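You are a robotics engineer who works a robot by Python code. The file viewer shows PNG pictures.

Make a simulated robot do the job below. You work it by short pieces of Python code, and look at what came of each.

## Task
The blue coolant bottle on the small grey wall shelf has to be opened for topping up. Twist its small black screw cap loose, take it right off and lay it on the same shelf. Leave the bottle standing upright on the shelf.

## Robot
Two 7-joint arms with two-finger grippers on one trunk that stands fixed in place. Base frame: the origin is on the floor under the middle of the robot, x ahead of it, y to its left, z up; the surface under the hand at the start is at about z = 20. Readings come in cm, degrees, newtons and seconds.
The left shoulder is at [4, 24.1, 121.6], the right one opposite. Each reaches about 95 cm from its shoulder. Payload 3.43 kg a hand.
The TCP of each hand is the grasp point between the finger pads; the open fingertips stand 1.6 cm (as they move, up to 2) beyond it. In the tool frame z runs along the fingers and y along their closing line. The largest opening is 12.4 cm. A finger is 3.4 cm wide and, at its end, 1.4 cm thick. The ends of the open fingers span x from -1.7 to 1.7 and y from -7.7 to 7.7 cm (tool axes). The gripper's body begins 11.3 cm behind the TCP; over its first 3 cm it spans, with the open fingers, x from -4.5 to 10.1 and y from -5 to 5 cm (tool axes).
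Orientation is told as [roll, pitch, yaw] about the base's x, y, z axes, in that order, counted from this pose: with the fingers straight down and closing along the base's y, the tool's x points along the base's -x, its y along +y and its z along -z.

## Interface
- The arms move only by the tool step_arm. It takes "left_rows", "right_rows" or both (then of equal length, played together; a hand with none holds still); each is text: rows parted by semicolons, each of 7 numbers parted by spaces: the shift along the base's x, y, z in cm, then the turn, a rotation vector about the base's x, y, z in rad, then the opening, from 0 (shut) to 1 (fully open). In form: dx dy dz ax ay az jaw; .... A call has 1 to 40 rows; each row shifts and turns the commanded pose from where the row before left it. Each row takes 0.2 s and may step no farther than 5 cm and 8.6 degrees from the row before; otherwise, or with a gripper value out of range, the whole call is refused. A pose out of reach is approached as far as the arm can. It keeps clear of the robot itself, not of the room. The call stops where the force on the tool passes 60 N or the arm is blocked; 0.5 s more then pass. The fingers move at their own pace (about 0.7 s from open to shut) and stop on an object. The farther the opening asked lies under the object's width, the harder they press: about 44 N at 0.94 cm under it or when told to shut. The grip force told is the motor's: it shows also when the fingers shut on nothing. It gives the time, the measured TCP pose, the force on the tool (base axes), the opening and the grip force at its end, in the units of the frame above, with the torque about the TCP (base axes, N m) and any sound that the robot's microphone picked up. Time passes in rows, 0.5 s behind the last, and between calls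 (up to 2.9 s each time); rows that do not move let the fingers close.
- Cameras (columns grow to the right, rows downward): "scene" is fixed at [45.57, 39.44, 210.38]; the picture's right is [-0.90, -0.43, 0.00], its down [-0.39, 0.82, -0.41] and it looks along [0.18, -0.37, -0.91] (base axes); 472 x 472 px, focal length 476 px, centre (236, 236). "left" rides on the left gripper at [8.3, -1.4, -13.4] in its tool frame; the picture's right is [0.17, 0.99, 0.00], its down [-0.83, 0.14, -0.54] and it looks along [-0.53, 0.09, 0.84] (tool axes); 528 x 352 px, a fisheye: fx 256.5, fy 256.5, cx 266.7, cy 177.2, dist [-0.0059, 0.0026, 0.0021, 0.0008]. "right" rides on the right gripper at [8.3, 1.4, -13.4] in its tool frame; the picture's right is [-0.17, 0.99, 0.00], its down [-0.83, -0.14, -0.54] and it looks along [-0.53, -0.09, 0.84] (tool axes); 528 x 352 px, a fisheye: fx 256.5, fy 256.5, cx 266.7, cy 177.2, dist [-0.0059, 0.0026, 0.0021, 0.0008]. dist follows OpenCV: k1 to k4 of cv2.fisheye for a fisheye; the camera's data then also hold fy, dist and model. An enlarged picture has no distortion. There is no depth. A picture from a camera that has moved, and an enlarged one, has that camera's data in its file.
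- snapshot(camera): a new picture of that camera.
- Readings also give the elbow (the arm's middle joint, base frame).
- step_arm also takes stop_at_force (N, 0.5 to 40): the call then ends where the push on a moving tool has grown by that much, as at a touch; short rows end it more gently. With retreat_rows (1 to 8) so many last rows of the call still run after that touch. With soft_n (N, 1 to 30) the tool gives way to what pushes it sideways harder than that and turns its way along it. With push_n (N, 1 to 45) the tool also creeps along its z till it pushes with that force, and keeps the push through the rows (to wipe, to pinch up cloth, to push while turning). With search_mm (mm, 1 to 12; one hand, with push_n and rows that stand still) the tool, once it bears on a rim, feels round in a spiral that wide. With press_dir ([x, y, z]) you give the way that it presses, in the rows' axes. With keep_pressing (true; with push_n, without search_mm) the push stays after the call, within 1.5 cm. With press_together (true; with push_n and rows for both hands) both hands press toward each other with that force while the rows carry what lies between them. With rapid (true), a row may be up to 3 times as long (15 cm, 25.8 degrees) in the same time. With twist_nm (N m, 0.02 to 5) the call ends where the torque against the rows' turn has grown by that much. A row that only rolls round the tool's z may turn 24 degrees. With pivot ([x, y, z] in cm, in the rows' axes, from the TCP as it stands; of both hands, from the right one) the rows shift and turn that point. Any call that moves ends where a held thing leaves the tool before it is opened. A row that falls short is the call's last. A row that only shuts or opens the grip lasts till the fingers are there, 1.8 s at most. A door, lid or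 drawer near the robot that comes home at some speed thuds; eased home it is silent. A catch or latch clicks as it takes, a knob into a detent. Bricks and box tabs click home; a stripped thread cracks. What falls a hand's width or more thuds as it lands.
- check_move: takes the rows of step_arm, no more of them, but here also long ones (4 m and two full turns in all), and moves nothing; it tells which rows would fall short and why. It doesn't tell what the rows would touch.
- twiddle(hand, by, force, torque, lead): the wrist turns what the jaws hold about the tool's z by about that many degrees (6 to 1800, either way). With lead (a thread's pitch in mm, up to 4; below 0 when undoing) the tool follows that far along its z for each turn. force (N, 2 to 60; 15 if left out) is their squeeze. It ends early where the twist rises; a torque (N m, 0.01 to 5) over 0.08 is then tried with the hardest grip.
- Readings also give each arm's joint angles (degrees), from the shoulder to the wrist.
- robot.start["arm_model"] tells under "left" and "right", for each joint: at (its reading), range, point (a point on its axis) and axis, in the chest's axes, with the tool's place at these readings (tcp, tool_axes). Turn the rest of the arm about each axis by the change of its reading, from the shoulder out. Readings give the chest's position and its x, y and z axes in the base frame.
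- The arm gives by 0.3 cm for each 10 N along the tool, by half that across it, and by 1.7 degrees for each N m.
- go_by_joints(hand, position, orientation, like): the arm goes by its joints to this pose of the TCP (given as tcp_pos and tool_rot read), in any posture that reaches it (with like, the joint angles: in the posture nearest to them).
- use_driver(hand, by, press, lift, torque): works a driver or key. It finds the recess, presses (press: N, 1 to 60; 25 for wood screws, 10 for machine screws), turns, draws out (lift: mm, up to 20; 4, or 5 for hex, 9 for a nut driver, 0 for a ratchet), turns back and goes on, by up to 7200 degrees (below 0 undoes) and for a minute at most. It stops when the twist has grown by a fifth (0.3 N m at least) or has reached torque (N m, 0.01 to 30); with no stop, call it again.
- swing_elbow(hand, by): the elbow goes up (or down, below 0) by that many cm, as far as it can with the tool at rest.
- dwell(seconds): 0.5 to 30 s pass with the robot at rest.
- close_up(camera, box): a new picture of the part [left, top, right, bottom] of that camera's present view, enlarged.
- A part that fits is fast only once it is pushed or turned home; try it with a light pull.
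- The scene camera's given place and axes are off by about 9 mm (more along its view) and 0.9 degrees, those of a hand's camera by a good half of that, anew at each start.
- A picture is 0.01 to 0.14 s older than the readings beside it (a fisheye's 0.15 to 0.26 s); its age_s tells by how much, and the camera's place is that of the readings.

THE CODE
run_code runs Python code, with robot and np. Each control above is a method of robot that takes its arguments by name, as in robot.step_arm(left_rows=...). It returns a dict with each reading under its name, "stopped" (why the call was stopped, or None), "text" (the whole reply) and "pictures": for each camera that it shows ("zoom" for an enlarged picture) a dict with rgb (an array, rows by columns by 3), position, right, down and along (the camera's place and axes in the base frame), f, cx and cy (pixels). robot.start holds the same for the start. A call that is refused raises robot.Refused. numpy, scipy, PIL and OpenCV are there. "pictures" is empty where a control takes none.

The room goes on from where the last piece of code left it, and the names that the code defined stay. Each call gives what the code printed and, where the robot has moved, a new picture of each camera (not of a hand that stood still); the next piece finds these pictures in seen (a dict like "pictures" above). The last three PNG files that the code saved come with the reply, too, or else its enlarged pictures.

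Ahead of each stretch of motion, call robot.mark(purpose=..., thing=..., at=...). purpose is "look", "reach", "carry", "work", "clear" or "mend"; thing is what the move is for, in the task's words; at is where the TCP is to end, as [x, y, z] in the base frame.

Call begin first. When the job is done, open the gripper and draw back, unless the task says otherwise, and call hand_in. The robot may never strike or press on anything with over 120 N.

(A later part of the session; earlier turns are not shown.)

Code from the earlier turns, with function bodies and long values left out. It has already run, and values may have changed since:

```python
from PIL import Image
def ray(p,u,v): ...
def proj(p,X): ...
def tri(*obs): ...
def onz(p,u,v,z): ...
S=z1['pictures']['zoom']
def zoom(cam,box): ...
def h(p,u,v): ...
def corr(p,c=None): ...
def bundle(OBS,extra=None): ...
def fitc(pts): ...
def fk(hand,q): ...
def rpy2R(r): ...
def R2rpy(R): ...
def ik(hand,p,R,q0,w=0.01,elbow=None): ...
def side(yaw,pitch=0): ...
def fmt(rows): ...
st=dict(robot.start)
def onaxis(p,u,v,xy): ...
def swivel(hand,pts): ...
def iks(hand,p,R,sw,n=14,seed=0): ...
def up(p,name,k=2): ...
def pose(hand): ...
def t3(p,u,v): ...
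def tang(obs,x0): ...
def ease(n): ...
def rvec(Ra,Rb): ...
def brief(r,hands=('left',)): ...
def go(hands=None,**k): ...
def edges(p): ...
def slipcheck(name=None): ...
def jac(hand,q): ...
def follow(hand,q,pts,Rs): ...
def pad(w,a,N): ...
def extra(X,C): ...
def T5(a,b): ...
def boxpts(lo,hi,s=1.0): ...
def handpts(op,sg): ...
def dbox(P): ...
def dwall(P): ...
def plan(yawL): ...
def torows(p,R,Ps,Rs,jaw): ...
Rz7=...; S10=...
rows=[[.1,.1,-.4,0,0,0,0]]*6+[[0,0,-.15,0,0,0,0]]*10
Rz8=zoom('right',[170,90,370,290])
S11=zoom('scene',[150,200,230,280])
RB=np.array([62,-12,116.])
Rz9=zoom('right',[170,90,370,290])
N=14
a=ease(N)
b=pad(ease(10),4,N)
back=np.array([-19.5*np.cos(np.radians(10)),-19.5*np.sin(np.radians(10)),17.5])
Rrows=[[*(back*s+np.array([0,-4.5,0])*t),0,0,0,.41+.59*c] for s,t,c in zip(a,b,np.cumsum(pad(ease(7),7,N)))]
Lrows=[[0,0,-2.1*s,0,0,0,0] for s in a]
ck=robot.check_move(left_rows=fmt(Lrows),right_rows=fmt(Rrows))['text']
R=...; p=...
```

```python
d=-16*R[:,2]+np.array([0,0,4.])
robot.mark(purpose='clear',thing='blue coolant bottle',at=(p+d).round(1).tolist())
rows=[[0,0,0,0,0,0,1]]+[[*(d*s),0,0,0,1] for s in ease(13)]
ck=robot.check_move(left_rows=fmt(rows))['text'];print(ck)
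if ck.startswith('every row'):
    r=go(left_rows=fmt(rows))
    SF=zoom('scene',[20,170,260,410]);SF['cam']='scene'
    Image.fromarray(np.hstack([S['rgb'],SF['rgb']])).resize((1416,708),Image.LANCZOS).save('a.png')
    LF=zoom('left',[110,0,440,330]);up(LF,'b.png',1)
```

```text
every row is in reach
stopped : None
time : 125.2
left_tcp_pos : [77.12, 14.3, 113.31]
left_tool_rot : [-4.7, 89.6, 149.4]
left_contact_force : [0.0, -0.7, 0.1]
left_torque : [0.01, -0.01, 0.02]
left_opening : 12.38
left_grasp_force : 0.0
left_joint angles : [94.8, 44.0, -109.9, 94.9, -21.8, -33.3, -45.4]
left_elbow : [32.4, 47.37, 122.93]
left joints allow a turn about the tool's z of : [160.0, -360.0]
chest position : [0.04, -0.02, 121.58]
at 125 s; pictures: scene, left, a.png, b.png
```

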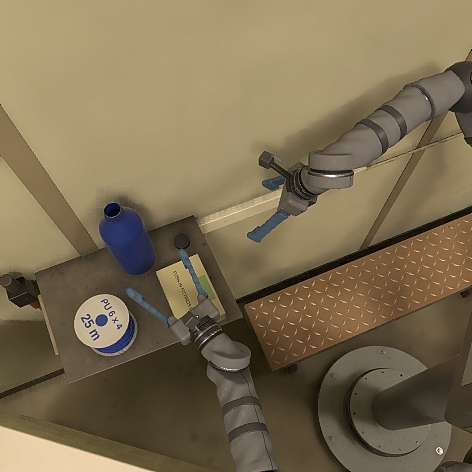

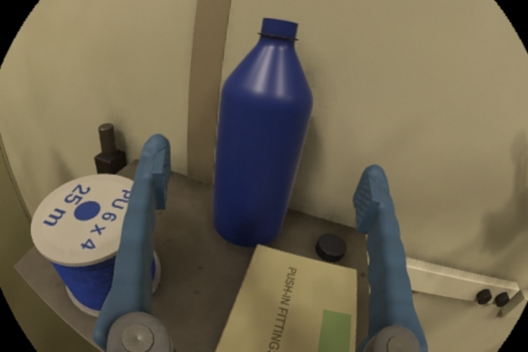

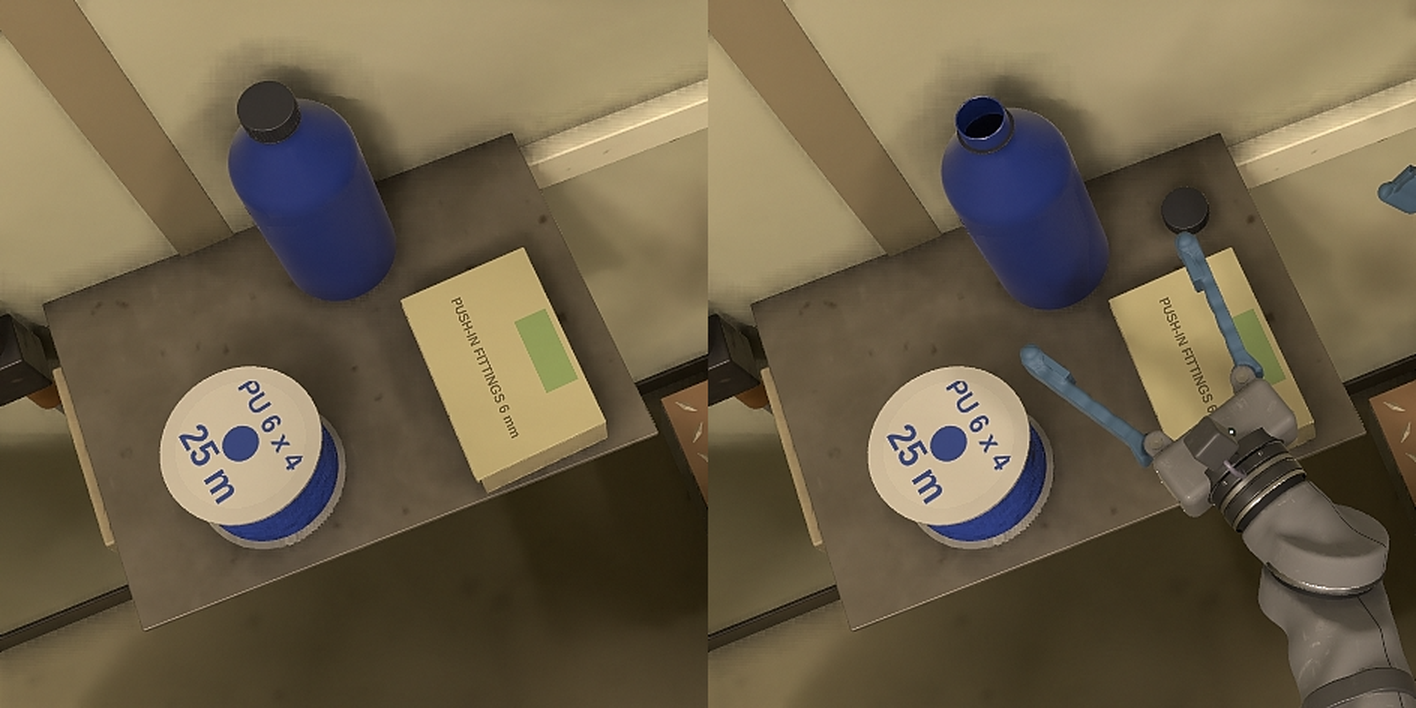

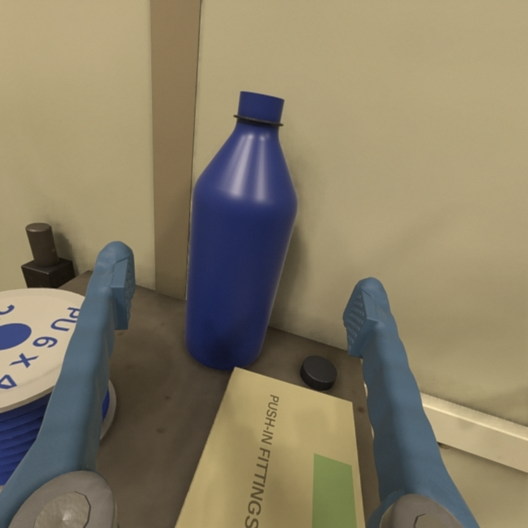

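Request:
hand_in()

```text
Handed in.
```

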